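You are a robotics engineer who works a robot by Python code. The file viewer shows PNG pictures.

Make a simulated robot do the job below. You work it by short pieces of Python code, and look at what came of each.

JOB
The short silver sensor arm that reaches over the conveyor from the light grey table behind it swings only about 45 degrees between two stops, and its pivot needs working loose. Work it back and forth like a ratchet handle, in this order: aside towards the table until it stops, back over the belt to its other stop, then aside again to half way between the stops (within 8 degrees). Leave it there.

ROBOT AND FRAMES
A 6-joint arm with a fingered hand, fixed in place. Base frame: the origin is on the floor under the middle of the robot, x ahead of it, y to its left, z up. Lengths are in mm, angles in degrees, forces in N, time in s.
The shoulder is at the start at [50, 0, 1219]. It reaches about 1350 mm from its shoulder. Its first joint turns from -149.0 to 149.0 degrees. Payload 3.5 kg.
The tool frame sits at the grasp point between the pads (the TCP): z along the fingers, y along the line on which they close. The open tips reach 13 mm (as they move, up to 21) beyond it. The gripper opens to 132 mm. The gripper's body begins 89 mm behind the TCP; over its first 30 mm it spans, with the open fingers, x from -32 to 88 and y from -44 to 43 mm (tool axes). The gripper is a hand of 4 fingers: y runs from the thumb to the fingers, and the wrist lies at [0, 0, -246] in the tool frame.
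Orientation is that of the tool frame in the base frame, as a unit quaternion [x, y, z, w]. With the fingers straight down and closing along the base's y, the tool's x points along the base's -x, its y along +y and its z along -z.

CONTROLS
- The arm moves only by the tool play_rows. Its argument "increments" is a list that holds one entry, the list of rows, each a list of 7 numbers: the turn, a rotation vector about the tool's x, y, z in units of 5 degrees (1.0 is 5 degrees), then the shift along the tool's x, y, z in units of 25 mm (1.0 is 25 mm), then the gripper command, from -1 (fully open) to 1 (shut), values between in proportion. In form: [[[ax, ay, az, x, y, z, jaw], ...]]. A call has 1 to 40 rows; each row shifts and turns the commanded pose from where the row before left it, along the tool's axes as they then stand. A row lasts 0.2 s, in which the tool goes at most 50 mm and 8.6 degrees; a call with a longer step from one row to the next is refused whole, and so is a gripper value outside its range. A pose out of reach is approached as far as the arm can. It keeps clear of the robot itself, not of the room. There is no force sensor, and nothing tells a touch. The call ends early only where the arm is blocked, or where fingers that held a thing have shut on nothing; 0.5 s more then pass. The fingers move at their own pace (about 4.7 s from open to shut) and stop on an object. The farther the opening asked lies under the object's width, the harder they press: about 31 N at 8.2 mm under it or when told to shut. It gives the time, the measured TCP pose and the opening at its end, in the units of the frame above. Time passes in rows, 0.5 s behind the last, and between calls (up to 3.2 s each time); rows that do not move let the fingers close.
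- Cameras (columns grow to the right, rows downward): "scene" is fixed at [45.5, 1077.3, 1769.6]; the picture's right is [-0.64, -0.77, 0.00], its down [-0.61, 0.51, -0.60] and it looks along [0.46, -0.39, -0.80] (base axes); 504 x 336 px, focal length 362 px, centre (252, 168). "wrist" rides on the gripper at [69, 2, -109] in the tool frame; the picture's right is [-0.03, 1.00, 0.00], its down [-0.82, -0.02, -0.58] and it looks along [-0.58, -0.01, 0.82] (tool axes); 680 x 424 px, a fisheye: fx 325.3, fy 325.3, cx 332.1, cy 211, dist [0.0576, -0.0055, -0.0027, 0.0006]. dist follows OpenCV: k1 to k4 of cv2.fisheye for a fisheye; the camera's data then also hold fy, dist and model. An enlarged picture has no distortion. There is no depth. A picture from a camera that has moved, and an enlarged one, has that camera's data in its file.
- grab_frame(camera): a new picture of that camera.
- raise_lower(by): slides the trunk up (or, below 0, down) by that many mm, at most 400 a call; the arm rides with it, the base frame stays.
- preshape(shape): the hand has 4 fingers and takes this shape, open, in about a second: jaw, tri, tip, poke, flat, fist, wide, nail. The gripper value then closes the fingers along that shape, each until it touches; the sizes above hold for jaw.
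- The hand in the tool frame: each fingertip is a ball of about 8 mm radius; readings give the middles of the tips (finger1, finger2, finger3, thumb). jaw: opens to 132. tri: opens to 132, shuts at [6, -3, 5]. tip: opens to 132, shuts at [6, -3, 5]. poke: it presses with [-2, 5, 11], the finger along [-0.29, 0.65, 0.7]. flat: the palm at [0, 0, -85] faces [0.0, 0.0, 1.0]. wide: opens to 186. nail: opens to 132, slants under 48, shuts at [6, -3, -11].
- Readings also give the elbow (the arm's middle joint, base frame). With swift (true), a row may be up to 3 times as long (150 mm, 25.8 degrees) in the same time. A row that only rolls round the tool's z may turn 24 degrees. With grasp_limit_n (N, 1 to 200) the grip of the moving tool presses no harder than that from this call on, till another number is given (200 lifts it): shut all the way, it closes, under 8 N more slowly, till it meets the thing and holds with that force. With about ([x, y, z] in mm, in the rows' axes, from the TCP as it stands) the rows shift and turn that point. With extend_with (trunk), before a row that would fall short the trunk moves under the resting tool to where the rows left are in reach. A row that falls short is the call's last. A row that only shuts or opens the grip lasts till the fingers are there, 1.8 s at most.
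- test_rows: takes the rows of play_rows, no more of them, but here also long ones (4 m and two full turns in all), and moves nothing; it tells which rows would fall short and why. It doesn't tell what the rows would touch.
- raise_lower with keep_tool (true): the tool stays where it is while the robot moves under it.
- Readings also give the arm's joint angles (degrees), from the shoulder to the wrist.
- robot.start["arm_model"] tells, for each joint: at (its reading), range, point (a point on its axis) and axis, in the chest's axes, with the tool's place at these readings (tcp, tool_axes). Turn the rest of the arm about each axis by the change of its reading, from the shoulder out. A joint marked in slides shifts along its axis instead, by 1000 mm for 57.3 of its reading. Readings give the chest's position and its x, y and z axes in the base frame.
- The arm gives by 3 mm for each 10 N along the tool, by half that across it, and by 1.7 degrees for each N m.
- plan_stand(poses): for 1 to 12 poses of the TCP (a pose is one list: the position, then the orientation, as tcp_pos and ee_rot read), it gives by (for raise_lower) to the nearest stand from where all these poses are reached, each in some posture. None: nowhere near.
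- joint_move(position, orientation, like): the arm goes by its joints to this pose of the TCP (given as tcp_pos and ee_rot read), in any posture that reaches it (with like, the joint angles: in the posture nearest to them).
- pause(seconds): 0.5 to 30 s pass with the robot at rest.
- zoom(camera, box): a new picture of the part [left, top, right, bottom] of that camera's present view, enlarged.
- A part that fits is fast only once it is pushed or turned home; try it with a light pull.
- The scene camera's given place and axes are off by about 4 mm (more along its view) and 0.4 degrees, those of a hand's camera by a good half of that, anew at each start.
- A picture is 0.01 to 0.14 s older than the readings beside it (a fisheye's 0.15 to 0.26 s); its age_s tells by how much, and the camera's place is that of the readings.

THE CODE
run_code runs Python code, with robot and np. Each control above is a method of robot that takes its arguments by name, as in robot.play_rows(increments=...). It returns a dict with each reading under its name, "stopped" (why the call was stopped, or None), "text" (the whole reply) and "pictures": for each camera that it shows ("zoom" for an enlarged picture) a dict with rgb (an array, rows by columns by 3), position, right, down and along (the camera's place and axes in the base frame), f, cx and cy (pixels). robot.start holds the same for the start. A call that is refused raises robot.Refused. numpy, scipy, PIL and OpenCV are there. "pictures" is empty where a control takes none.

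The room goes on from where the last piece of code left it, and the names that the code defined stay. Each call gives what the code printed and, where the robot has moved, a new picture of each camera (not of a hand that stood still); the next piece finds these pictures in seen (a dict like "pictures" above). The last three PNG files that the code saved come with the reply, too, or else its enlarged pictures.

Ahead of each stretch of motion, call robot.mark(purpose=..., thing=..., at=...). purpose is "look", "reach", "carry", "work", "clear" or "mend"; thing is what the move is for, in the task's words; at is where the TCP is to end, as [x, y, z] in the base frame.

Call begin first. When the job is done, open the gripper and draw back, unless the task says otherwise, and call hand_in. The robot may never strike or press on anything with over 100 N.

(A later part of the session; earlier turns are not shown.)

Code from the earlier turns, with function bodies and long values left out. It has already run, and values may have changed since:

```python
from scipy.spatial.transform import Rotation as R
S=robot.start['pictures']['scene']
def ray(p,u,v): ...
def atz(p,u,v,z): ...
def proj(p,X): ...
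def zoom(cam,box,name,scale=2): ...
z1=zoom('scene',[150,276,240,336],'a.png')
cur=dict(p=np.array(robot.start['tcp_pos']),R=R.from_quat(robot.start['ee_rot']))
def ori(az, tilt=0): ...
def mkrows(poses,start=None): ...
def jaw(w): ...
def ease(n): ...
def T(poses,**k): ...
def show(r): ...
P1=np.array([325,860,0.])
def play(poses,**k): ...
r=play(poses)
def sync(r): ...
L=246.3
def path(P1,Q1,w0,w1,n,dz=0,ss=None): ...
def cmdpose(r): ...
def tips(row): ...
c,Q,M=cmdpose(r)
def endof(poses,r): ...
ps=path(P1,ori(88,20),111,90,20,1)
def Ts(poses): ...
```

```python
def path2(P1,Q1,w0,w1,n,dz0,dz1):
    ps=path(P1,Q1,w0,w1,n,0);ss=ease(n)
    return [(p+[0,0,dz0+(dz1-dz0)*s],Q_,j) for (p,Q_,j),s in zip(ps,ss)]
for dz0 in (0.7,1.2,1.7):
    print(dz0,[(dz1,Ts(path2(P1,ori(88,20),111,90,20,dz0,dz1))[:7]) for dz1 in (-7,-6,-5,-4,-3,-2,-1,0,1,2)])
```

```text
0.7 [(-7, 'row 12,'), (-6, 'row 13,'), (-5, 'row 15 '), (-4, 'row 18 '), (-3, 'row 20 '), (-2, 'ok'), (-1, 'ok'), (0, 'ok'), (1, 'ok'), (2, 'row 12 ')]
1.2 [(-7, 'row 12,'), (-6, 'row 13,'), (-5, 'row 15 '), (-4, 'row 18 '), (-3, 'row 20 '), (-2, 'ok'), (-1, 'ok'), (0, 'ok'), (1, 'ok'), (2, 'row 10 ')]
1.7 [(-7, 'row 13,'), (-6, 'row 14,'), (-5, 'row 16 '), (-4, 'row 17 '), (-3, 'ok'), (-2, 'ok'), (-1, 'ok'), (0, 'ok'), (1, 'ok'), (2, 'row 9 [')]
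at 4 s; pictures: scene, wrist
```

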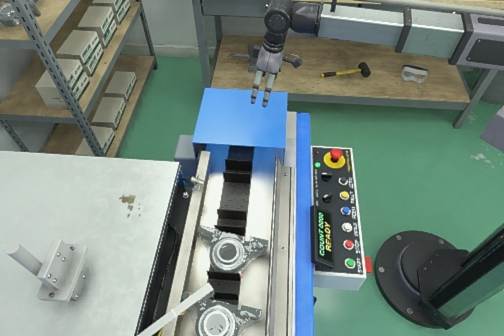

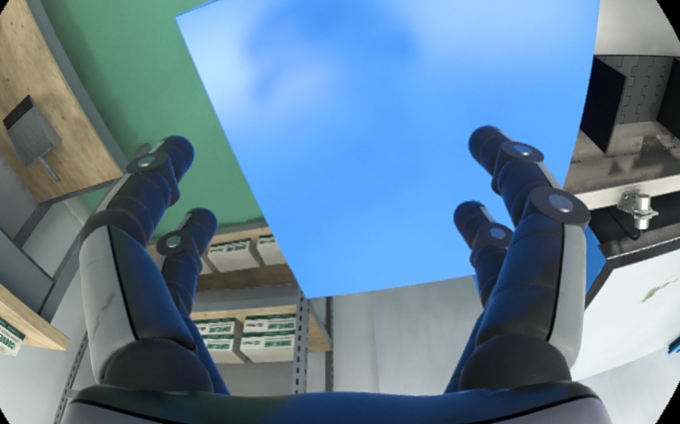

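```python
def play(poses,**k):
    r=robot.play_rows(increments=[mkrows(poses)],**k);show(r)
    if r['stopped'] is None and 'out of reach' not in r['text']: cur['p'],cur['R']=np.array(poses[-1][0]),poses[-1][1]
    else:
        print(r['text']);sync(r)
    print('err',np.array(r['tcp_pos'])-poses[-1][0],(R.from_quat(r['ee_rot'])*poses[-1][1].inv()).as_rotvec(degrees=True))
    return r
robot.mark(purpose='reach',thing='sensor arm',at=[325,860,1037])
r=play(path2(P1,ori(88,20),111,90,20,1.2,-0.7))
```

```text
{'stopped': None, 't': 6.2, 'tcp_pos': [572.6, 601.4, 1027.9], 'ee_rot': [-0.438, 0.893, 0.053, 0.086], 'grip_width': 104.7, 'fingertips': [[17.5, 59.9, 5.5], [-17.9, 60.4, 4.6], [-17.9, -59.7, 5.2], [18.0, -59.9, 4.4]], 'joint angles': [-48.5, 0.0, 5.8, 9.5, 1.8, -78.5, -93.9], 'chest position': [0.1, -0.3, 1267.8]}
t: 6.2
tcp_pos: [572.6, 601.4, 1027.9]
ee_rot: [-0.438, 0.893, 0.053, 0.086]
grip_width: 104.7
shape: jaw
fingertips: [[17.5, 59.9, 5.5], [-17.9, 60.4, 4.6], [-17.9, -59.7, 5.2], [18.0, -59.9, 4.4]]
joint angles: [-48.5, 0.0, 5.8, 9.5, 1.8, -78.5, -93.9]
elbow: [477.3, 482.2, 1268.6]
out of reach, approached as far as the arm can: row 8 (row 8: the arm can't take that pose from this posture; short by 13.0 mm and 1.0 degrees)
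joints allow a turn about the tool's z of: [260.0, -70.0]
trunk travel left (down, up): [-934.0, 36.0]
chest position: [0.1, -0.3, 1267.8]
chest axes: [[1.0, 0.0, -0.0001], [0.0, 1.0, 0.0001], [0.0001, -0.0001, 1.0]]
err [ 247.6   -258.6     -7.854] [ -7.701   3.969 -35.485]
at 6 s; pictures: scene, wrist
```

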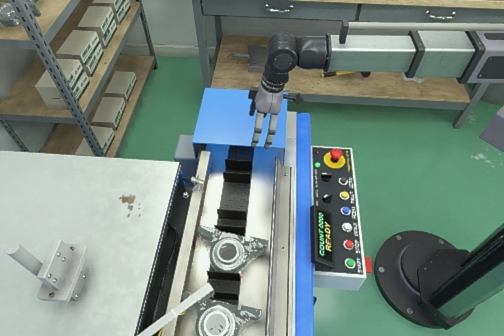

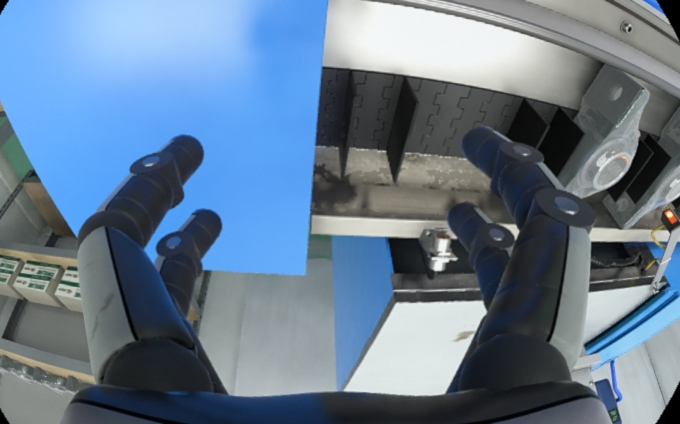

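```python
W1=seen['wrist']
Qm=cur['R']
c,Q,M=cmdpose(r);print(c,Q.as_quat(),(Q*Qm.inv()).as_rotvec(degrees=True),c-L*Q.apply([0,0,1]))
for dz in (-5,-4,-3,-2,-1,0,1,2,3,4,5):
    print(dz,'| still',Ts([(c+[0,0,dz],Q,0) for i in range(12)]) if cur.update(p=c,R=Q) is None else 0,'| 3mm',Ts([(c+[-2*i,2*i,dz],Q,0) for i in range(1,13)]),'| 28mm',Ts([(c+[-20*i,20*i,dz],Q,0) for i in range(1,13)]))
zw1=zoom('wrist',[590,170,680,330],'a.png')
```

```text
[ 572.482  600.516 1030.259] [-0.439  0.892  0.055  0.087] [ 0.264 -0.041  0.171] [ 546.026  557.434 1271.315]
-5 | still row 1 [('4.0', '0.0')] | 3mm row 1 [('4.0', '0.0')] | 28mm row 1 [('10.0', '0.0')]
-4 | still ok | 3mm row 1 [('3.0', '0.0')] | 28mm row 1 [('10.0', '0.0')]
-3 | still ok | 3mm ok | 28mm ok
-2 | still ok | 3mm ok | 28mm ok
-1 | still ok | 3mm ok | 28mm ok
0 | still ok | 3mm row 10 [('4.0', '0.0')] | 28mm ok
1 | still ok | 3mm row 3 [('3.0', '0.0')] | 28mm row 2 [('19.0', '0.0')]
2 | still ok | 3mm row 1 [('3.0', '0.0')] | 28mm row 1 [('10.0', '0.0')]
3 | still row 1 [('4.0', '0.0')] | 3mm row 1 [('4.0', '0.0')] | 28mm row 1 [('19.0', '0.0')]
4 | still row 1 [('5.0', '0.0')] | 3mm row 1 [('5.0', '0.0')] | 28mm row 1 [('19.0', '0.0')]
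5 | still row 1 [('6.0', '0.0')] | 3mm row 1 [('6.0', '0.0')] | 28mm row 1 [('20.0', '0.0')]
at 6 s; pictures: scene, wrist, a.png
```

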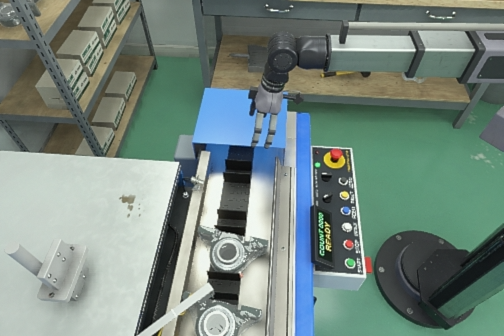

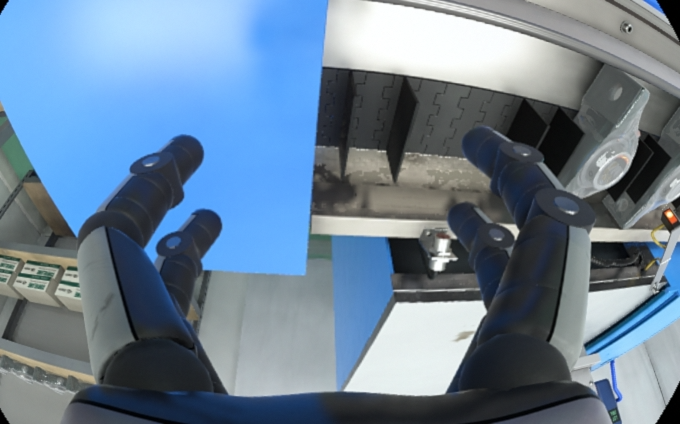

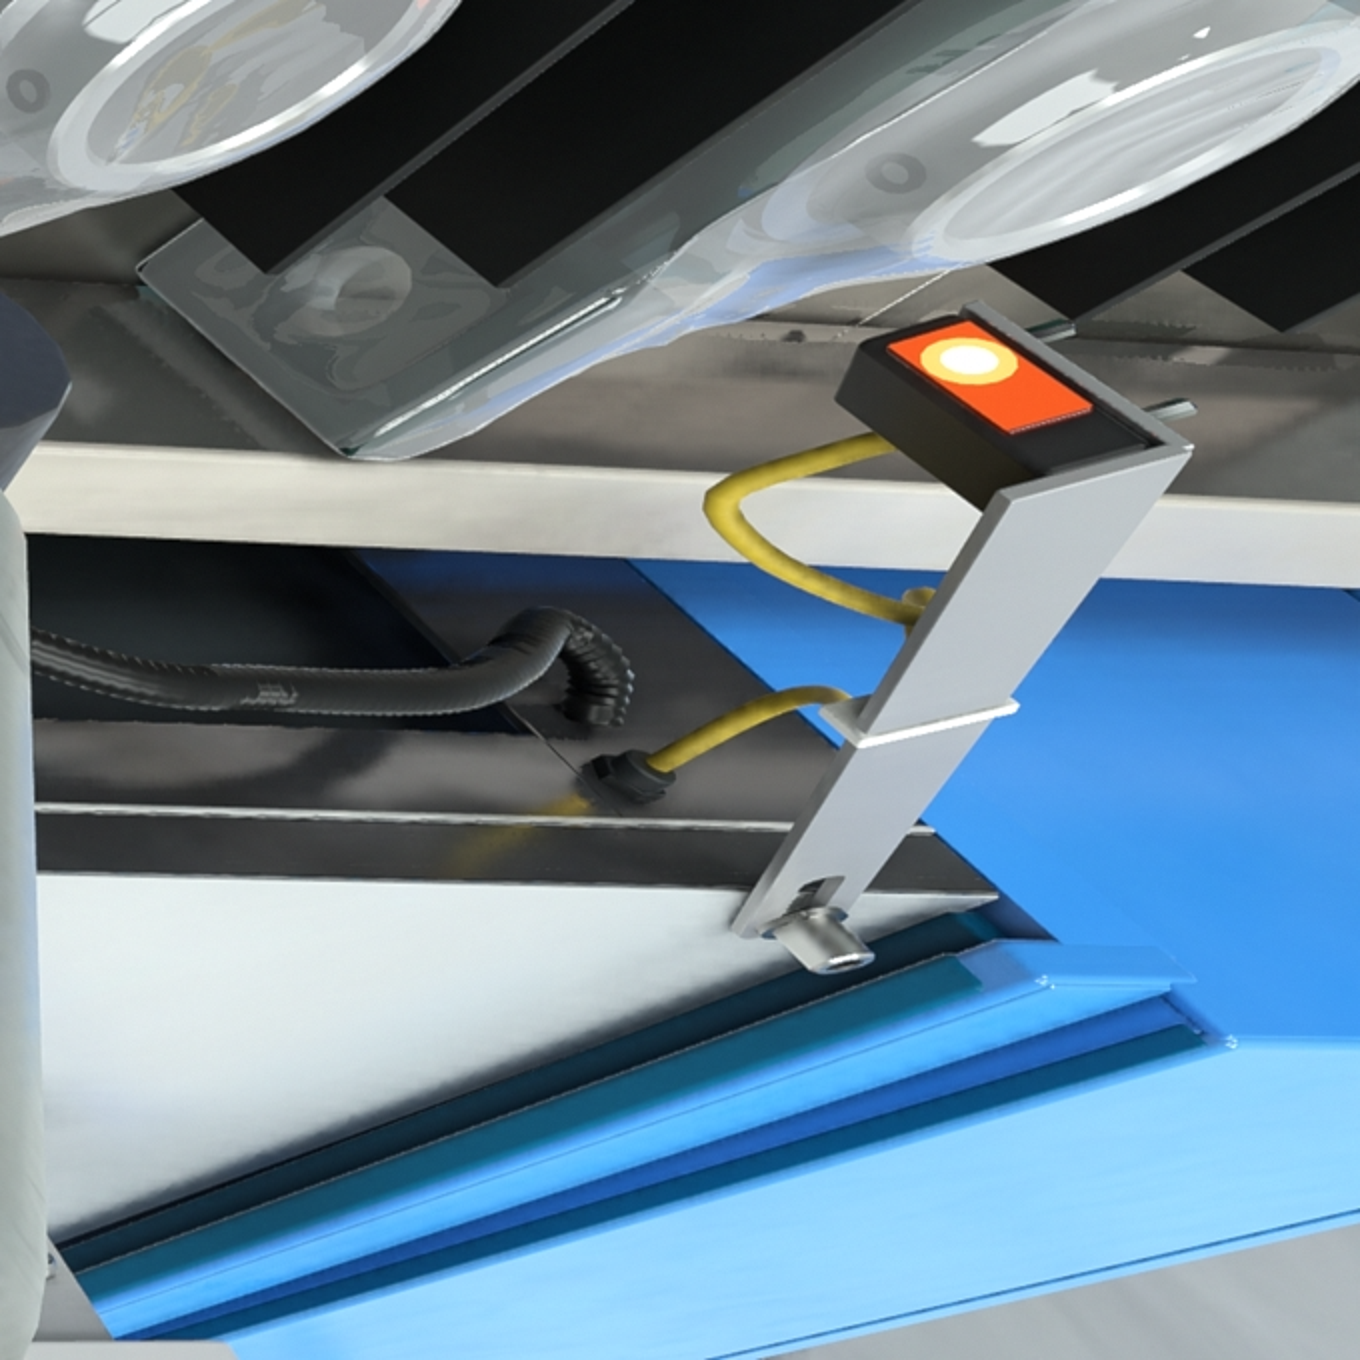

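```python
def tri(*rs):
    A=np.zeros((3,3));b=np.zeros(3)
    for o,d in rs: P=np.eye(3)-np.outer(d,d);A+=P;b+=P@o
    X=np.linalg.solve(A,b);return X,[round(float(np.linalg.norm(np.cross(X-o,d))),1) for o,d in rs]
h=lambda p,u,v:ray(p,u/2,v/2)
for a,b in [((1003,497),(653,73)),((1192,451),(709,147)),((862,742),(243,372)),((1016,707),(303,461))]:
    X,e=tri(h(zw1,*a),h(z1,*b));print(X,e)
zb=X[2]
for n,uv in dict(bolt=(808,922),end=(737,935),tabcorner=(997,897),edge=(40,875),blue=(960,955),blue2=(60,1280)).items(): print(n,atz(zw1,uv[0]/2,uv[1]/2,zb))
```

```text
[327.254 966.683 962.506] [2.2, 2.2]
[307.944 967.013 963.097] [2.1, 2.1]
[ 329.93  1061.605  963.958] [2.4, 2.4]
[ 309.439 1061.98   963.757] [1.7, 1.7]
bolt [ 320.581 1170.271  963.757]
end [ 332.079 1168.946  963.757]
tabcorner [ 289.91  1181.066  963.757]
edge [ 453.469 1020.393  963.757]
blue [ 288.541 1222.784  963.757]
blue2 [ 468.666 1414.972  963.757]
at 6 s; pictures: none, as the robot has not moved
```

```python
import re,time
def bad(poses):
    t=robot.test_rows(increments=[mkrows(poses)])['text'].split('\n')[0]
    if t.startswith('every'): return []
    return [int(x) for x in re.findall(r'\d+',t.split('(')[0])]
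def window(poses,it=5):
    n=len(poses);p,Q_,j=poses[-1]
    f=lambda dz: n not in bad(poses[:-1]+[(p+[0,0,dz],Q_,j)])
    b=bad(poses)
    if b: return ('bad',b)
    out=[]
    for sg in(-1,1):
        lo,hi=0,6.4
        for i in range(it):
            m=(lo+hi)/2
            if f(sg*m): lo=m
            else: hi=m
        out.append(round(sg*(lo+hi)/2,1))
    return out
t0=time.time()
for st in ([-2,2],[2,-2],[2,2],[-6,6],[-20,20],[20,-20],[15,15]):
    print(st,[window([(c+[st[0]*i,st[1]*i,-1.5],Q,jaw(104.7)) for i in range(1,n+1)]) for n in (1,2,4,8,16)],round(time.time()-t0))
```

```text
[-2, 2] [[-2.1, 3.3], [-2.5, 2.7], [-2.9, 2.1], [-3.7, 1.7], ('bad', [16])] 10
[2, -2] [[-2.1, 3.1], [-2.7, 2.7], [-3.1, 2.5], [-3.1, 2.1], [-4.5, 1.1]] 21
[2, 2] [[-2.1, 3.3], [-2.7, 2.7], [-3.1, 2.5], [-3.1, 2.3], [-4.3, 1.1]] 31
[-6, 6] [[-2.1, 2.9], [-2.7, 2.5], [-2.9, 2.3], [-3.3, 1.9], ('bad', [16])] 40
[-20, 20] [[-2.3, 2.7], [-3.1, 2.1], [-2.7, 2.3], [-2.7, 2.3], ('bad', [16])] 49
[20, -20] [[-2.3, 2.7], [-3.1, 2.1], [-2.9, 2.1], [-3.3, 1.7], ('bad', [14])] 59
[15, 15] [[-2.3, 2.9], [-2.9, 2.3], [-2.9, 2.1], [-3.3, 1.9], ('bad', [14])] 68
at 6 s; pictures: scene, wrist
```

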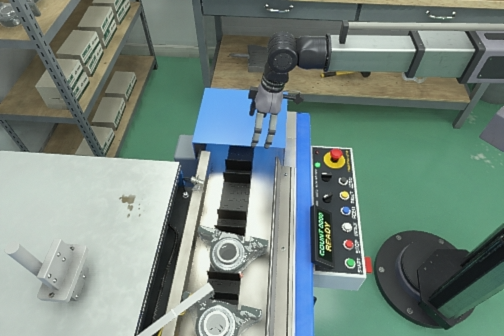

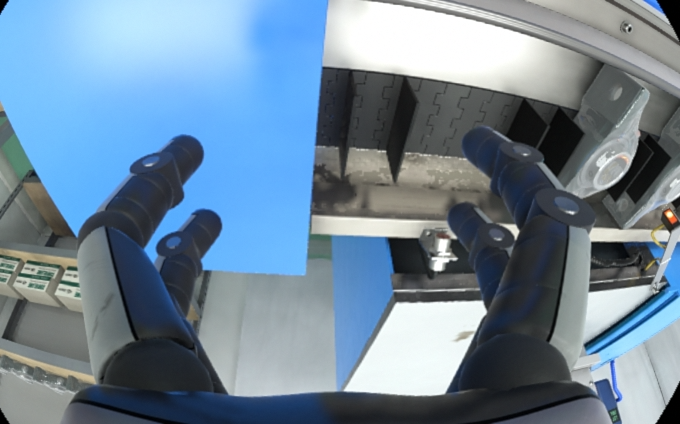

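```python
t0=time.time()
for off,sl in ((-3,0),(-1,0),(0,0),(-1,-.15),(-1,-.3),(-2,-.15)):
    print(off,sl,[window([(c+[-6*i,6*i,off+sl*i],Q,jaw(104.7)) for i in range(1,n+1)],4) for n in (1,2,4,8,16,30)],round(time.time()-t0))
for j in (-1,0,1):
    print('jaw',j,[window([(c+[-6*i,6*i,-2],Q,j) for i in range(1,n+1)],4) for n in (1,2,4,8,16)],round(time.time()-t0))
```

```text
-3 0 [[-0.6, 4.6], [-1.4, 3.8], [-1.4, 3.8], [-1.8, 3.4], [-3.8, 1.4], [-3.8, 1.4]] 11
-1 0 [[-2.6, 2.6], [-3.4, 1.8], [-3.4, 1.8], [-3.8, 1.4], ('bad', [14]), ('bad', [14])] 20
0 0 [[-3.8, 1.4], [-4.2, 1.0], [-4.6, 0.6], [-5.0, 0.2], ('bad', [12]), ('bad', [12])] 28
-1 -0.15 [[-2.6, 2.6], [-3.0, 2.2], [-2.6, 2.6], [-2.2, 3.0], [-2.6, 2.6], ('bad', [27])] 37
-1 -0.3 [[-2.2, 2.6], [-2.6, 2.6], [-2.2, 3.0], [-1.4, 3.8], [-0.6, 4.2], ('bad', [18, 27])] 47
-2 -0.15 [[-1.4, 3.8], [-1.8, 3.0], [-1.8, 3.4], [-1.4, 3.8], [-1.4, 3.8], ('bad', [20])] 56
jaw -1 [[-1.8, 3.4], [-2.2, 3.0], [-2.2, 2.6], [-3.0, 2.6], [-4.6, 0.6]] 65
jaw 0 [[-1.8, 3.4], [-2.2, 3.0], [-2.2, 2.6], [-3.0, 2.6], [-4.6, 0.6]] 74
jaw 1 [[-1.8, 3.4], [-2.2, 3.0], [-2.2, 2.6], [-3.0, 2.6], [-4.6, 0.6]] 83
at 6 s; pictures: scene, wrist
```

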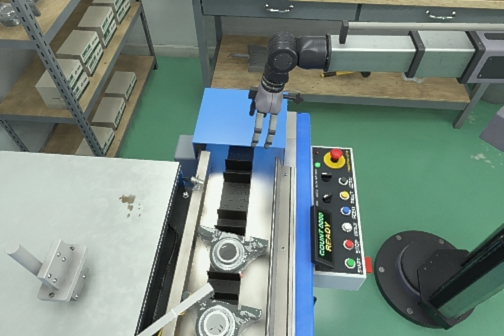

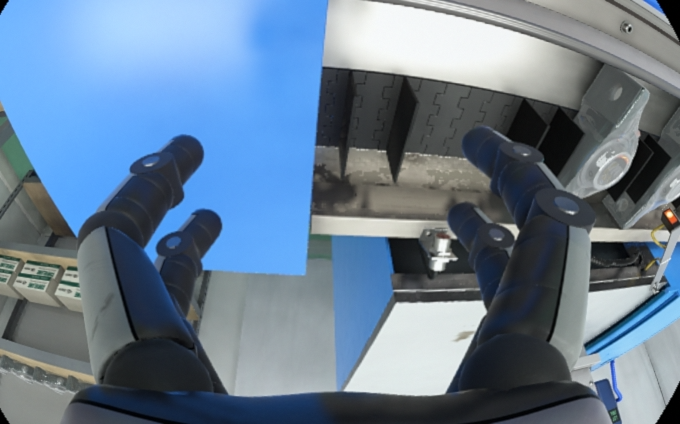

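```python
AM=robot.start['arm_model']
def fk(q,cz):
    p=np.array(AM['tcp']);Rm=R.from_matrix(np.array(AM['tool_axes']).T)
    for i in range(6,-1,-1):
        d=q[i]-AM['at'][i];a=np.array(AM['axis'][i]);o=np.array(AM['point'][i])
        if AM['slides'][i]: p=p+a*d*1000/57.3
        elif np.linalg.norm(a)>0:
            T_=R.from_rotvec(a*d,degrees=True);p=o+T_.apply(p-o);Rm=T_*Rm
    return p+[0,0,cz],Rm
from scipy.optimize import least_squares
def ik(p,Q_,q0,cz):
    def f(q):
        a,b=fk(q,cz);return np.r_[(a-p)[:2],(b*Q_.inv()).as_rotvec(degrees=True)*5,(q-q0)*1e-3]
    return least_squares(f,np.array(q0,float)).x
print(fk(r['joint angles'],1267.8)[0])
Qg=ori(88.7,12);Pg=np.array([319.,1007,1269.0-L*np.cos(np.radians(12))])
q=ik(Pg,Qg,np.array(r['joint angles']),1268.9);print(q,Pg)
for s in np.linspace(0,1,6): print(fk(np.array(r['joint angles'])*(1-s)+q*s,1268.9)[0])
print([proj(S,[319,1007,z]) for z in (1000,1150,1300)])
robot.mark(purpose='reach',thing='sensor arm',at=[319,1007,960])
r=robot.joint_move(position=Pg.tolist(),orientation=Qg.as_quat().tolist(),like=q.tolist());print(r['text']);sync(r)
```

```text
[ 571.906  601.346 1026.563]
[ -74.346   -0.      12.834   16.534    3.011  -78.378 -104.661] [ 319.    1007.    1028.082]
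[ 571.906  601.346 1027.663]
[ 543.931  686.169 1027.719]
[ 504.686  770.515 1027.779]
[ 454.061  853.024 1027.843]
[ 392.098  932.314 1027.912]
[ 319.    1007.    1027.985]
[array([194.388, 291.823]), array([183.756, 264.013]), array([168.313, 223.617])]
t: 9.1
tcp_pos: [320.0, 1007.5, 1028.8]
ee_rot: [-0.694, 0.712, 0.074, 0.077]
grip_width: 104.7
shape: jaw
fingertips: [[17.5, 59.9, 5.5], [-17.9, 60.4, 4.6], [-17.9, -59.7, 5.2], [18.0, -59.9, 4.4]]
joint angles: [-74.3, 0.0, 13.0, 16.3, 3.0, -78.2, -104.6]
elbow: [290.1, 861.2, 1268.2]
trunk travel left (down, up): [-934.0, 36.0]
chest position: [-0.0, -0.1, 1267.9]
chest axes: [[1.0, 0.0, 0.0], [0.0, 1.0, 0.0], [0.0, 0.0, 1.0]]
at 9 s; pictures: scene, wrist
```

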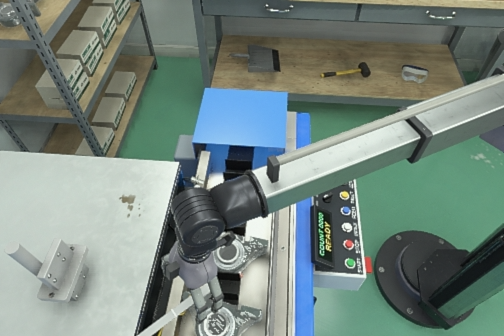

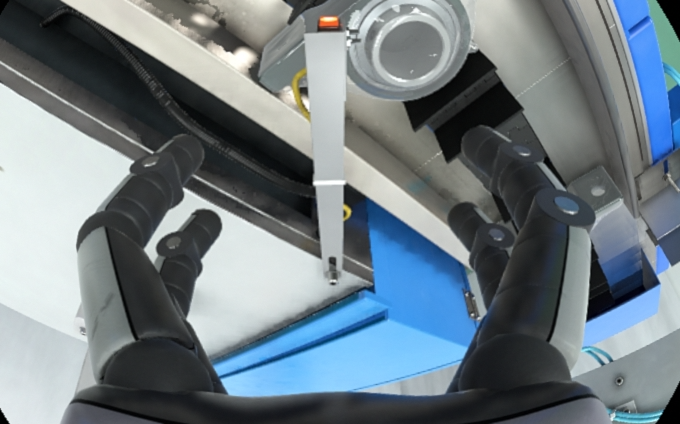

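```python
W2=seen['wrist']
za=zoom('wrist',[260,0,400,140],'a.png')
zb_=zoom('wrist',[270,170,395,295],'b.png')
```

```text
at 9 s; pictures: a.png, b.png
```

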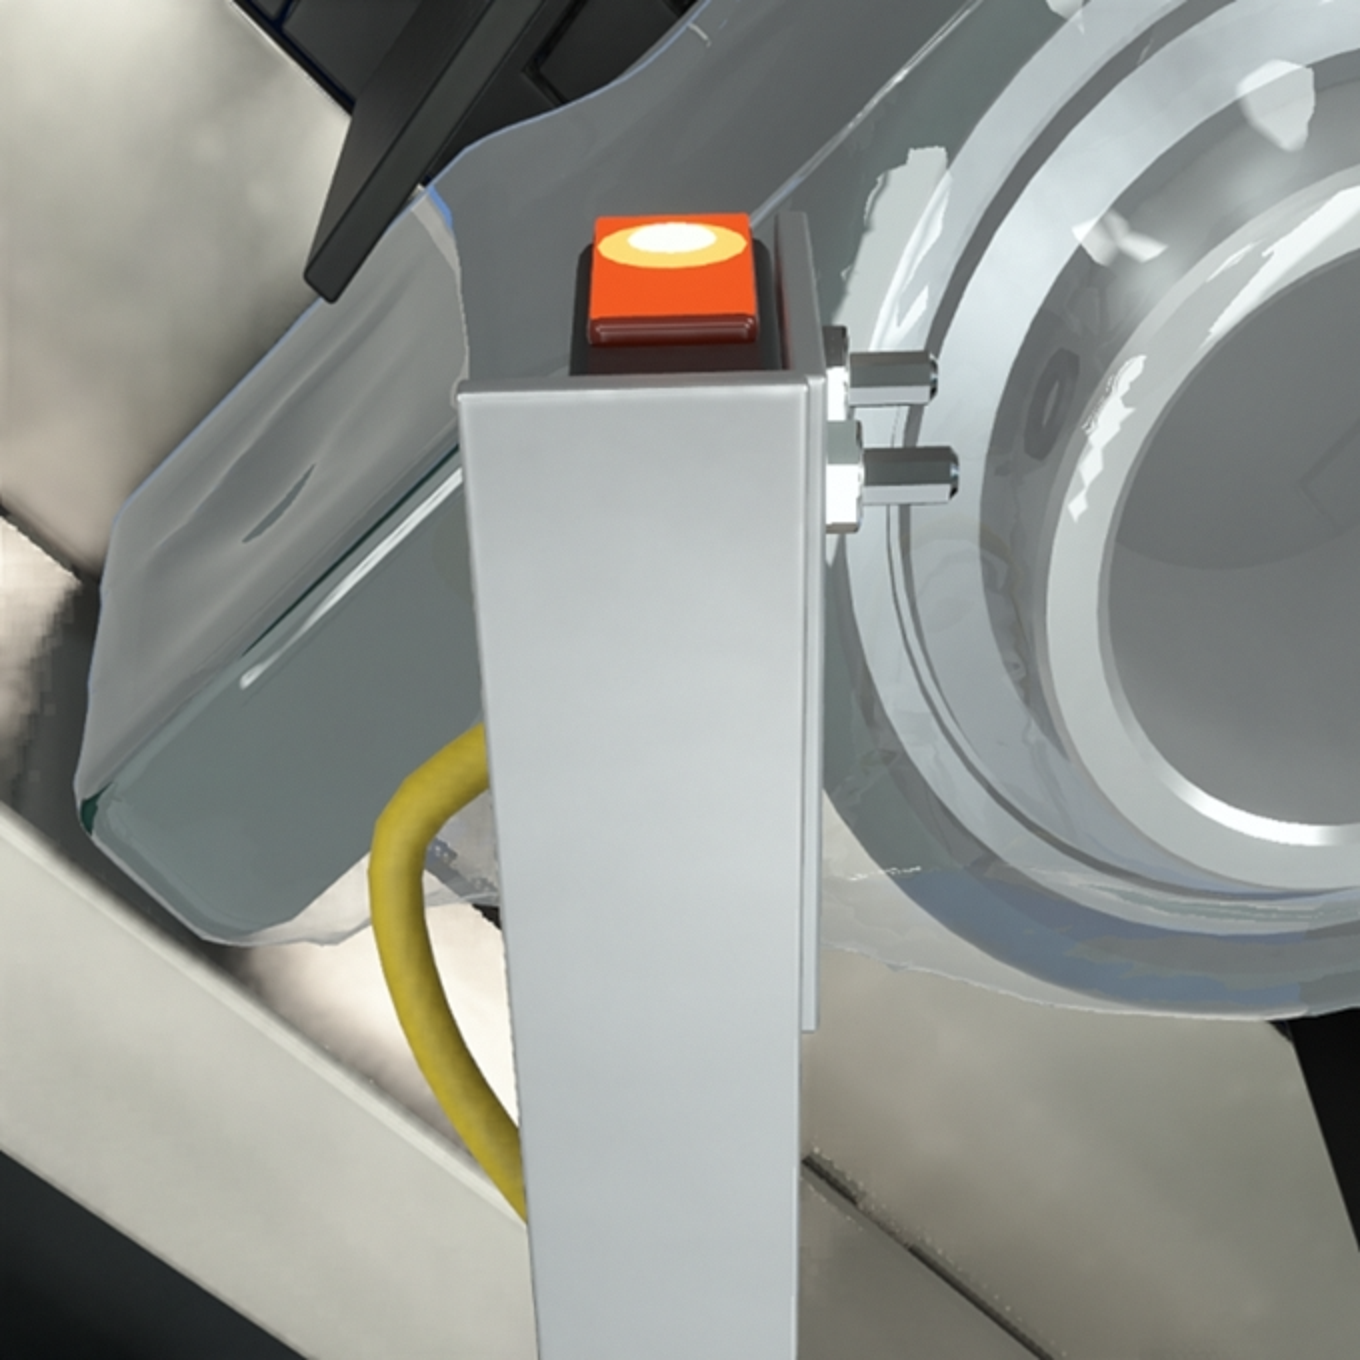

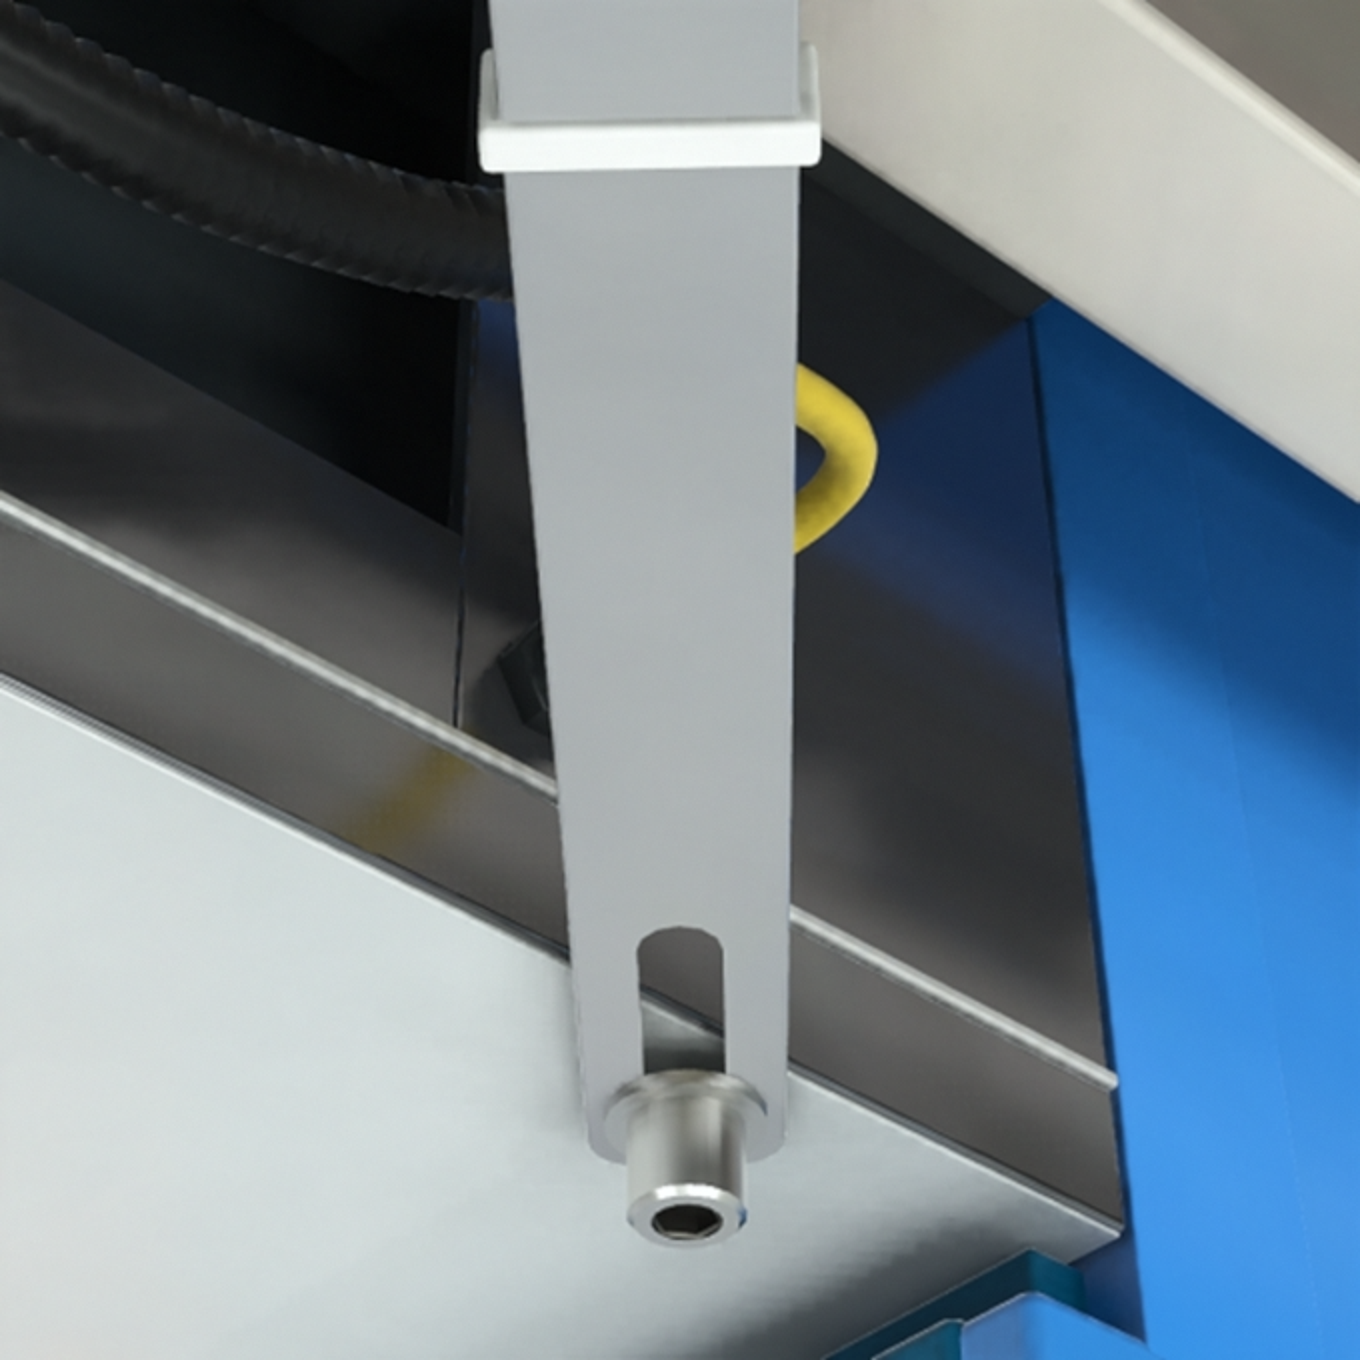

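```python
for n,a,b in [('tipL',(1003,497),(za,459,397)),('tipR',(1192,451),(za,822,390)),('tieL',(862,742),(zb_,484,150)),('tieR',(1016,707),(zb_,817,143)),('boltbase',(808,922),(zb_,685,1115)),('bolttop',(842,962),(zb_,687,1219)),('tabcorner',(997,897),(zb_,1120,1235)),('cable',(720,500),(za,398,850))]:
    print(n,*tri(h(zw1,*a),h(*b)))
for n,a,b in [('tipL',(653,73),(za,459,397)),('tipR',(709,147),(za,822,390)),('tieL',(243,372),(zb_,484,150)),('tieR',(303,461),(zb_,817,143))]:
    print('scene',n,*tri(h(z1,*a),h(*b)))
H=lambda p,u,v,z:atz(p,u/2,v/2,z)
for z in (955,958,961):
    a,b,c_,d=H(za,459,397,z),H(za,806,390,z),H(zb_,570,950,z),H(zb_,790,950,z)
    print(z,(a+b)/2,np.linalg.norm(a-b),np.linalg.norm(c_-d),H(zb_,685,1115,z+1),np.degrees(np.arctan2(*((c_+d)-(a+b))[1::-1])),H(za,810,1030,z))
```

```text
tipL [328.672 961.57  964.009] [1.4, 1.4]
tipR [309.311 962.271 964.343] [1.2, 1.2]
tieL [ 331.552 1055.073  965.994] [1.9, 1.9]
tieR [ 311.642 1056.12   965.667] [1.7, 1.7]
boltbase [ 324.587 1162.374  967.156] [2.0, 2.0]
bolttop [ 324.645 1165.05   975.288] [2.0, 2.0]
tabcorner [ 286.807 1194.26   961.748] [1.7, 1.7]
cable [338.657 997.405 938.909] [1.6, 1.6]
scene tipL [331.731 965.99  953.392] [0.9, 0.9]
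scene tipR [311.069 966.225 956.09 ] [1.3, 1.3]
scene tieL [ 333.856 1062.488  959.649] [0.0, 0.0]
scene tieR [ 312.661 1062.708  959.76 ] [0.3, 0.3]
955 [320.885 965.319 955.   ] 19.846617728250877 18.587696896546497 [ 326.838 1183.483  956.   ] 88.45542068044244 [ 311.414 1004.86   955.   ]
958 [320.78  964.421 958.   ] 19.484453171165956 18.248505347339446 [ 326.623 1178.573  959.   ] 88.45542068044244 [ 311.481 1003.24   958.   ]
961 [320.674 963.523 961.   ] 19.122288614081143 17.909313798132395 [ 326.407 1173.664  962.   ] 88.45542068044243 [ 311.548 1001.62   961.   ]
at 9 s; pictures: none, as the robot has not moved
```

```python
def rel(r):
    # planning start: measured position, commanded orientation
    sync(r)
c,Q,M=cmdpose(r);print(c,(Q*cur['R'].inv()).as_rotvec(degrees=True))
p0=cur['p'].copy();cur['R']=Q
tgt=np.array([320.4,968,p0[2]-0.4])
poses=[(p0+(tgt-p0)*s,Q,jaw(52)) for s in ease(5)]
print(window(poses[:1],4),window(poses,4))
robot.mark(purpose='reach',thing='sensor arm',at=[320,968,958])
r=play(poses)
r=robot.raise_lower(by=958.5-r['tcp_pos'][2]);show(r);sync(r)
```

```text
[ 319.192 1006.982 1027.885] [-0.257  0.093  0.176]
[-3.0, 2.2] [-1.4, 3.8]
{'stopped': None, 't': 11.2, 'tcp_pos': [320.1, 968.0, 1027.8], 'ee_rot': [-0.694, 0.712, 0.074, 0.077], 'grip_width': 51.7, 'fingertips': [[17.9, 33.4, 5.1], [-18.9, 32.6, 5.1], [-17.7, -32.6, 4.5], [18.1, -34.1, 4.5]], 'joint angles': [-73.7, 0.0, 12.0, 15.2, 3.1, -78.2, -105.2], 'chest position': [-0.0, -0.1, 1267.9]}
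err [-0.3  0.  -0.6] [ 0.257 -0.093 -0.176]
{'stopped': None, 't': 12.6, 'tcp_pos': [319.5, 967.4, 959.8], 'ee_rot': [-0.694, 0.712, 0.074, 0.077], 'grip_width': 51.7, 'fingertips': [[17.9, 33.4, 5.1], [-18.9, 32.6, 5.1], [-18.8, -34.0, 4.5], [18.1, -34.1, 4.5]], 'joint angles': [-73.7, 0.0, 12.0, 15.2, 3.1, -78.2, -105.2], 'chest position': [0.7, -1.1, 1199.9]}
at 13 s; pictures: scene, wrist
```

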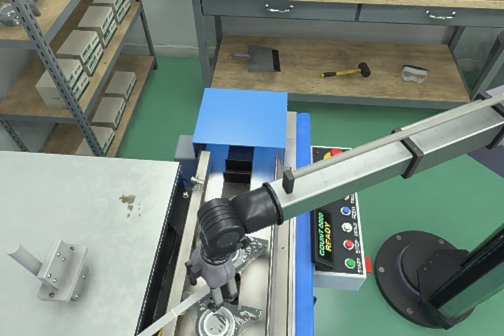

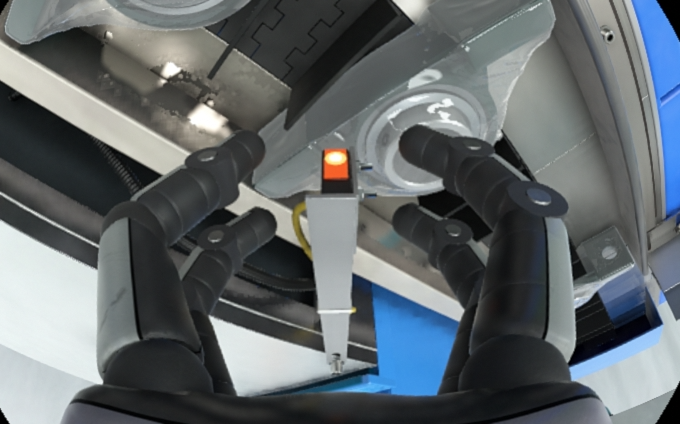

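```python
W3=seen['wrist']
zc=zoom('wrist',[230,110,450,330],'a.png')
zd=zoom('wrist',[285,295,385,395],'b.png')
ze=zoom('scene',[170,270,251,324],'c.png')
def tipsw(r): return np.array(r['tcp_pos'])+R.from_quat(r['ee_rot']).apply(r['fingertips'])
print(tipsw(r));print([2*proj(zc,t) for t in tipsw(r)]);print([2*proj(ze,t) for t in tipsw(r)])
```

```text
[[285.702 951.857 950.965]
 [287.416 987.785 958.781]
 [353.987 985.845 959.446]
 [353.17  949.795 951.61 ]]
[array([1137.306,  224.982]), array([1062.834,  679.422]), array([187.882, 701.392]), array([ 94.67 , 251.065])]
[array([695.943, 305.907]), array([525.627, 416.272]), array([318.365, 123.434]), array([484.9  ,  19.958])]
at 13 s; pictures: a.png, b.png, c.png
```

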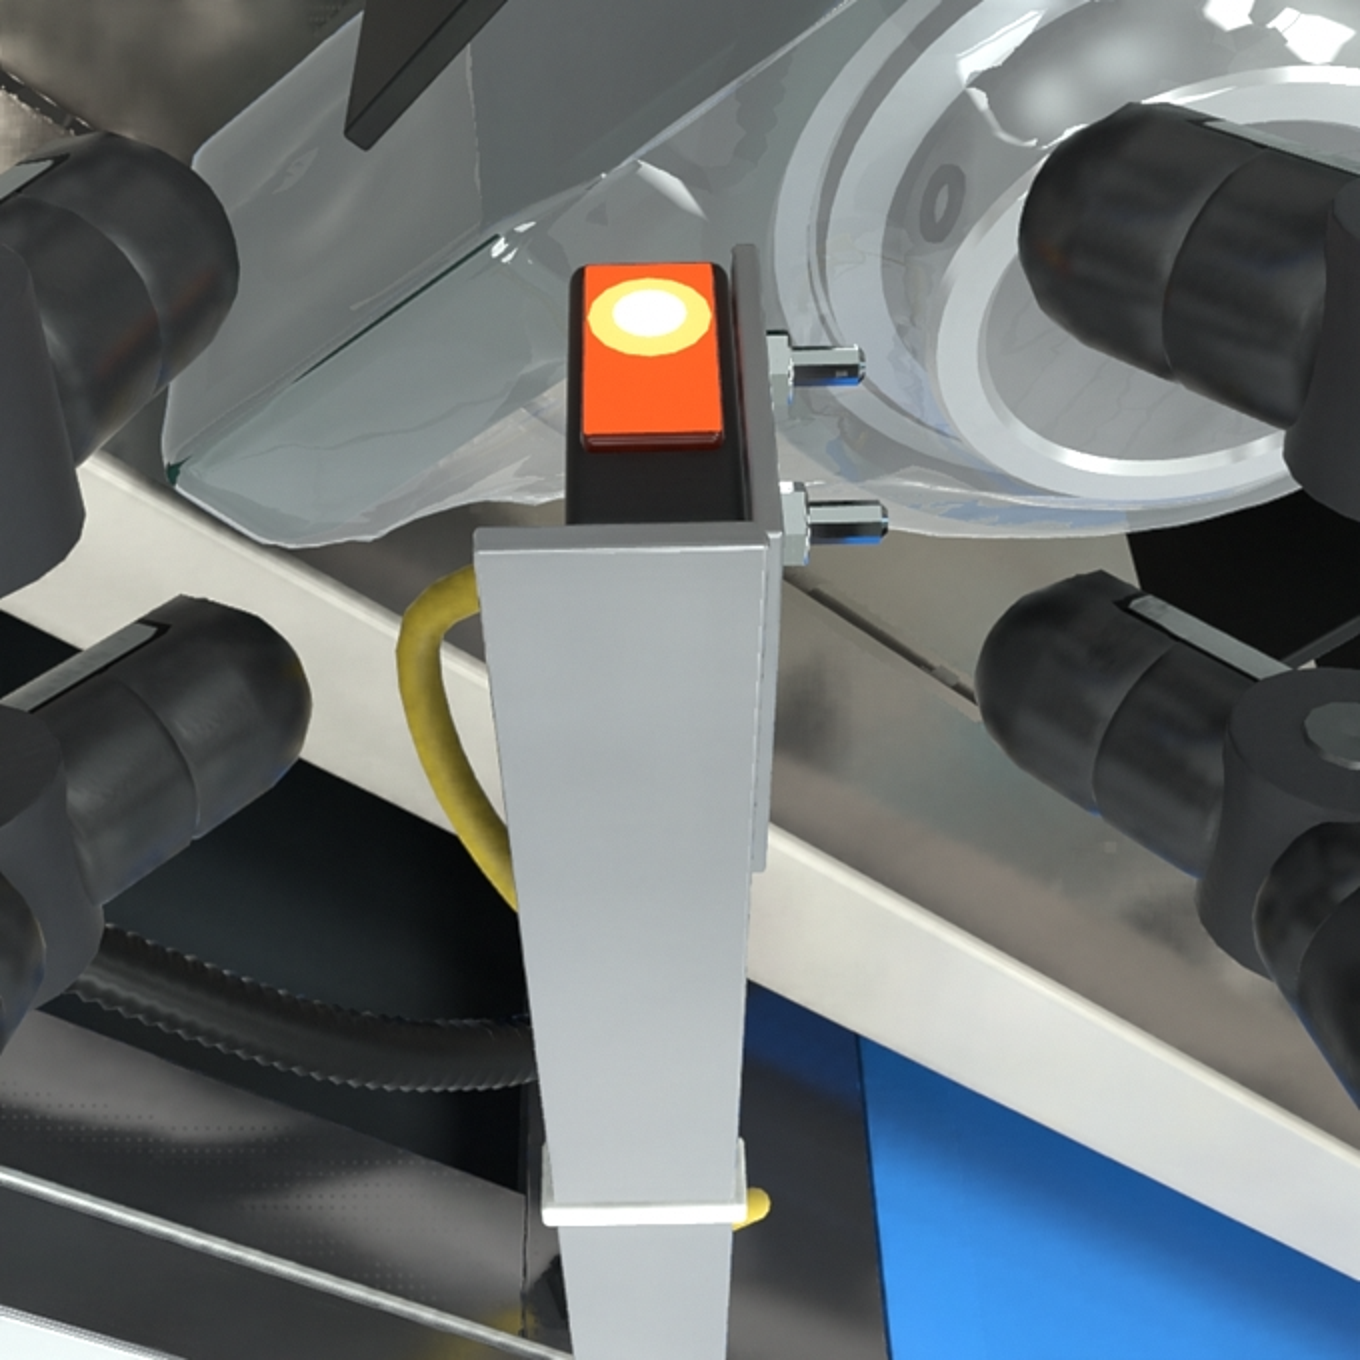

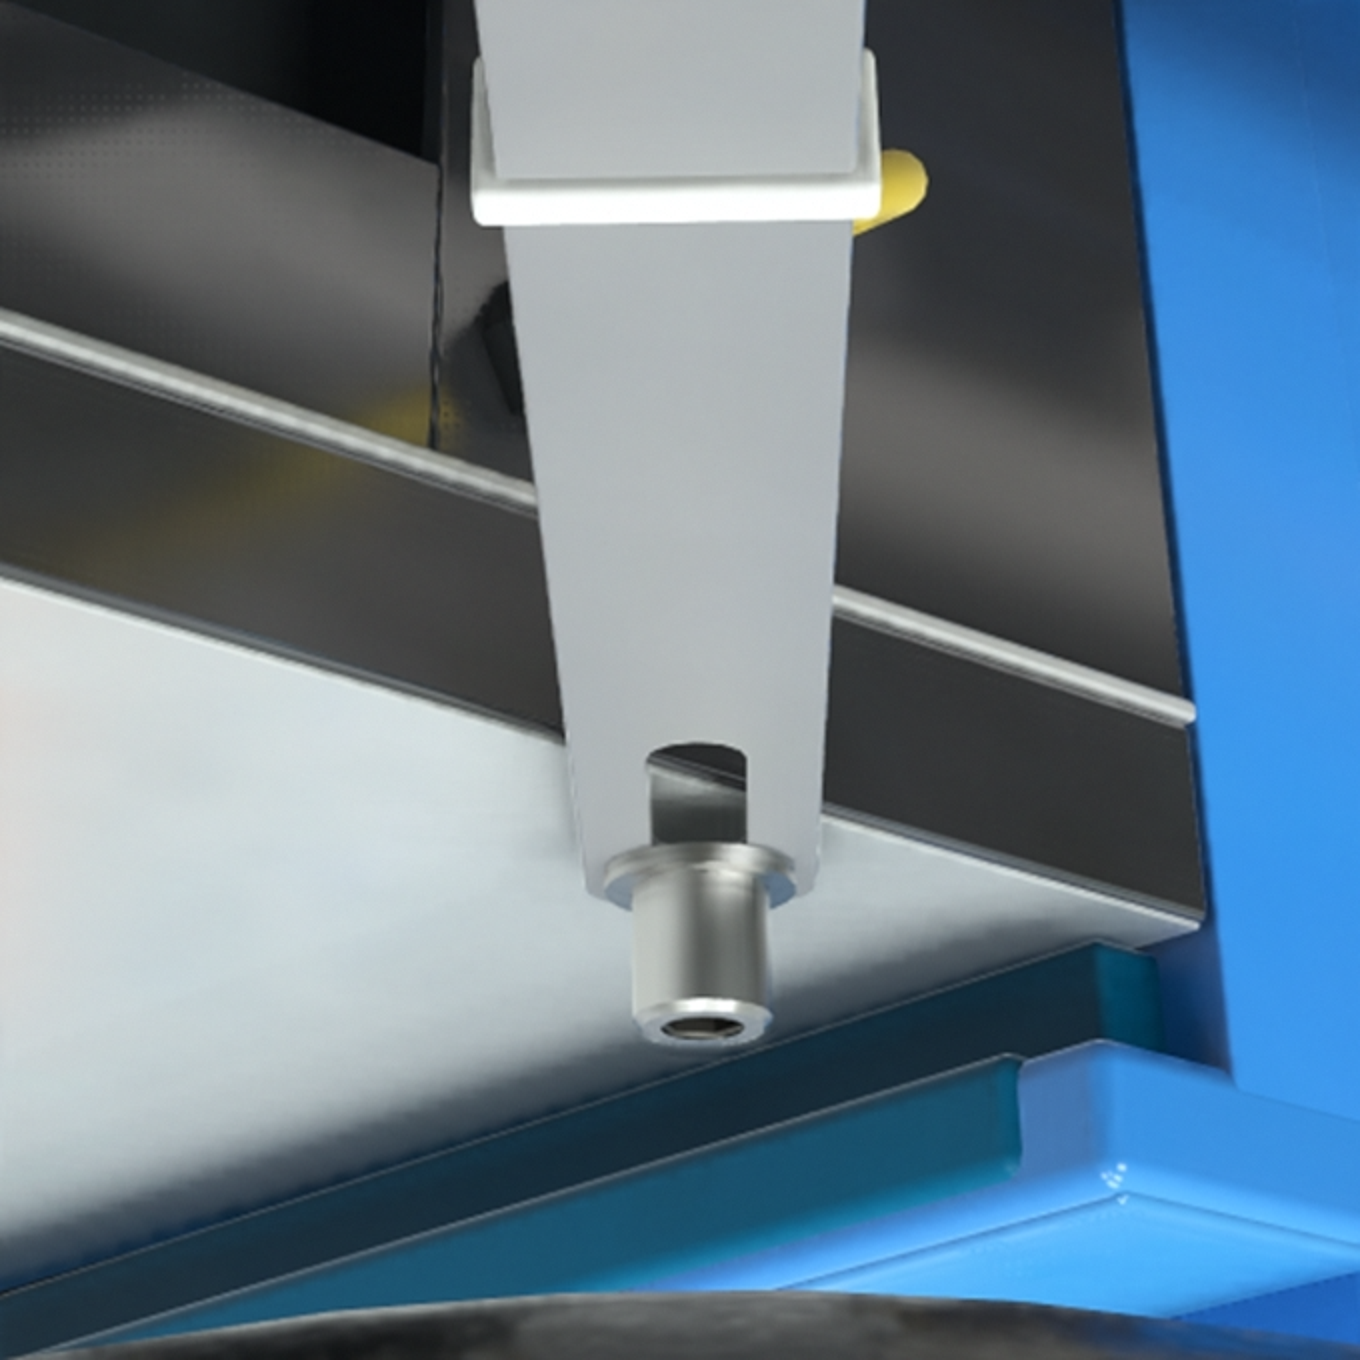

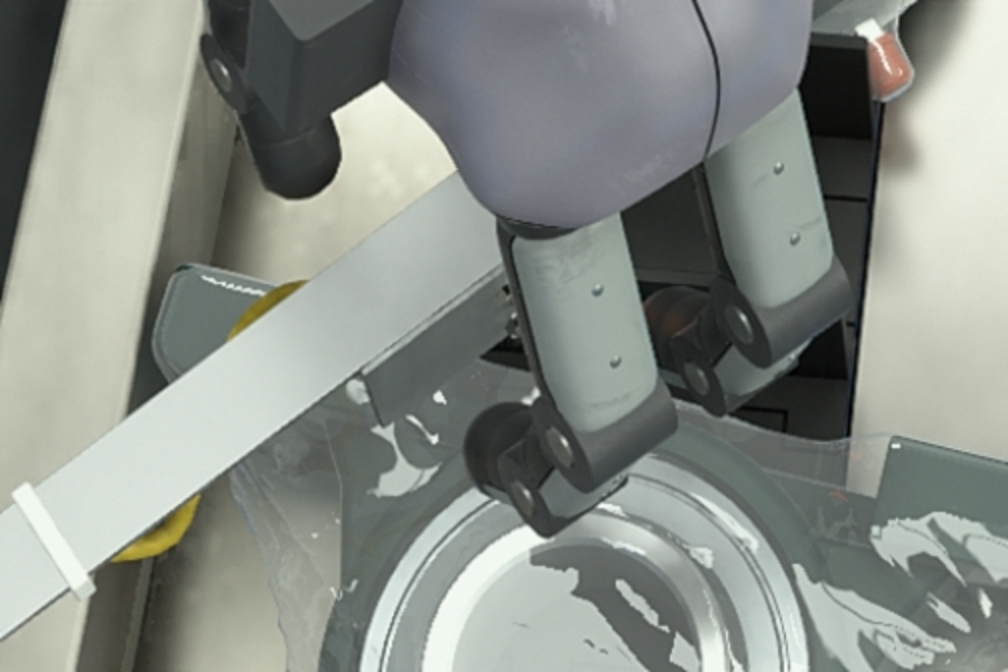

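```python
for n,a,b,c_ in [('tipL',(zc,475,552),(za,459,397),(1003,497)),('tipR',(zc,780,540),(za,822,390),(1192,451)),('tieL',(zd,477,210),(zb_,484,150),(862,742)),('tieR',(zd,877,203),(zb_,817,143),(1016,707)),('boltbase',(zd,700,882),(zb_,685,1115),(808,922)),('bolttop',(zd,702,1026),(zb_,687,1219),(842,962)),('tabcorner',(zd,1200,926),(zb_,1120,1235),(997,897)),('screw',(zc,887,520),(za,958,473),(1195,405))]:
    print(n,*tri(h(*a),h(*b)),'| 3:',*tri(h(*a),h(*b),h(zw1,*c_)))
for z in (954,957,960,963,966):
    w=lambda p,a,b:round(float(np.linalg.norm(H(p,*a,z)-H(p,*b,z))),2)
    print(z,'tip',w(za,(459,397),(822,390)),w(zc,(475,550),(780,542)),'tie',w(zb_,(480,150),(821,143)),w(zd,(472,205),(882,198)),'bar',w(zb_,(504,180),(800,175)),w(zd,(503,235),(853,230)),w(zb_,(570,950),(790,946)),w(zd,(567,745),(826,741)))
# scene offset from finger: actual ball centre vs projected
print(H(ze,300,157,959.4)-tipsw(r)[2],H(ze,508,447,958.8)-tipsw(r)[1])
print(H(zc,218,692,959.4)-tipsw(r)[2],H(zc,1070,675,958.8)-tipsw(r)[1])
```

```text
tipL [329.07  960.696 969.569] [0.3, 0.3] | 3: [328.801 962.211 965.172] [2.1, 1.1, 2.4]
tipR [310.105 961.502 968.785] [0.4, 0.4] | 3: [309.376 962.82  965.2  ] [1.6, 1.0, 1.8]
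tieL [ 332.259 1052.312  970.77 ] [0.3, 0.3] | 3: [ 331.855 1054.374  967.656] [2.0, 1.2, 2.9]
tieR [ 312.721 1052.758  970.755] [0.3, 0.3] | 3: [ 312.021 1055.372  967.376] [2.0, 1.1, 2.6]
boltbase [ 325.45  1158.495  971.266] [0.3, 0.3] | 3: [ 324.992 1160.468  968.903] [1.7, 1.3, 2.9]
bolttop [ 325.44  1159.647  980.099] [0.2, 0.2] | 3: [ 325.101 1162.631  977.31 ] [2.0, 1.2, 3.0]
tabcorner [ 288.474 1187.843  966.722] [0.3, 0.3] | 3: [ 287.594 1191.482  963.84 ] [1.8, 1.1, 2.7]
screw [302.221 968.682 960.153] [0.4, 0.4] | 3: [301.106 970.137 956.25 ] [1.7, 1.2, 2.2]
954 tip 20.89 22.53 tie 22.23 24.19 bar 19.47 20.94 18.69 20.17
957 tip 20.51 21.84 tie 21.83 23.45 bar 19.11 20.29 18.35 19.54
960 tip 20.13 21.14 tie 21.42 22.7 bar 18.76 19.65 18.02 18.92
963 tip 19.75 20.45 tie 21.02 21.95 bar 18.41 19.0 17.68 18.3
966 tip 19.37 19.75 tie 20.62 21.21 bar 18.06 18.36 17.34 17.68
[-3.023  6.15  -0.046] [-2.32   5.535  0.019]
[-2.507 -0.919 -0.046] [-0.483 -0.513  0.019]
at 13 s; pictures: none, as the robot has not moved
```

```python
PV=np.array([325.3,1161.,0])
c,Q,M=cmdpose(r);print(c,(Q*cur['R'].inv()).as_rotvec(degrees=True))
cur['p'],cur['R']=c,Q
JG=jaw(12.5)
robot.mark(purpose='reach',thing='sensor arm',at=[320,963.5,959.5])
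g=c+[0.4,-4,0]
r=play([(c+[0.2,-2,0],Q,JG),(g,Q,JG),(g,Q,JG)],grasp_limit_n=20)
def lens(p):
    im=p['rgb'].astype(int);m=(im[...,0]>200)&(im[...,0]-im[...,2]>110)&(im[...,1]<150)
    m[:120]=0;m[260:]=0;m[:,:260]=0;m[:,410:]=0
    v,u=np.nonzero(m);return np.round([u.mean(),v.mean()],1) if len(u) else None
zc2=zoom('wrist',[230,110,450,330],'a.png')
print(lens(robot.grab_frame(camera='wrist')['pictures']['wrist']))
```

```text
[319.443 967.432 958.523] [-0.255  0.09   0.173]
{'stopped': None, 't': 13.6, 'tcp_pos': [319.0, 963.4, 959.1], 'ee_rot': [-0.694, 0.712, 0.074, 0.077], 'grip_width': 20.2, 'fingertips': [[18.3, 16.1, 3.8], [-17.5, 16.4, 5.4], [-18.2, -16.6, 4.2], [17.8, -16.4, 5.0]], 'joint angles': [-73.6, 0.0, 11.8, 15.1, 3.1, -78.3, -105.3], 'chest position': [0.7, -1.0, 1199.8]}
err [-0.843 -0.032  0.577] [ 0.255 -0.09  -0.173]
[336.1 176.4]
at 14 s; pictures: scene, wrist, a.png
```

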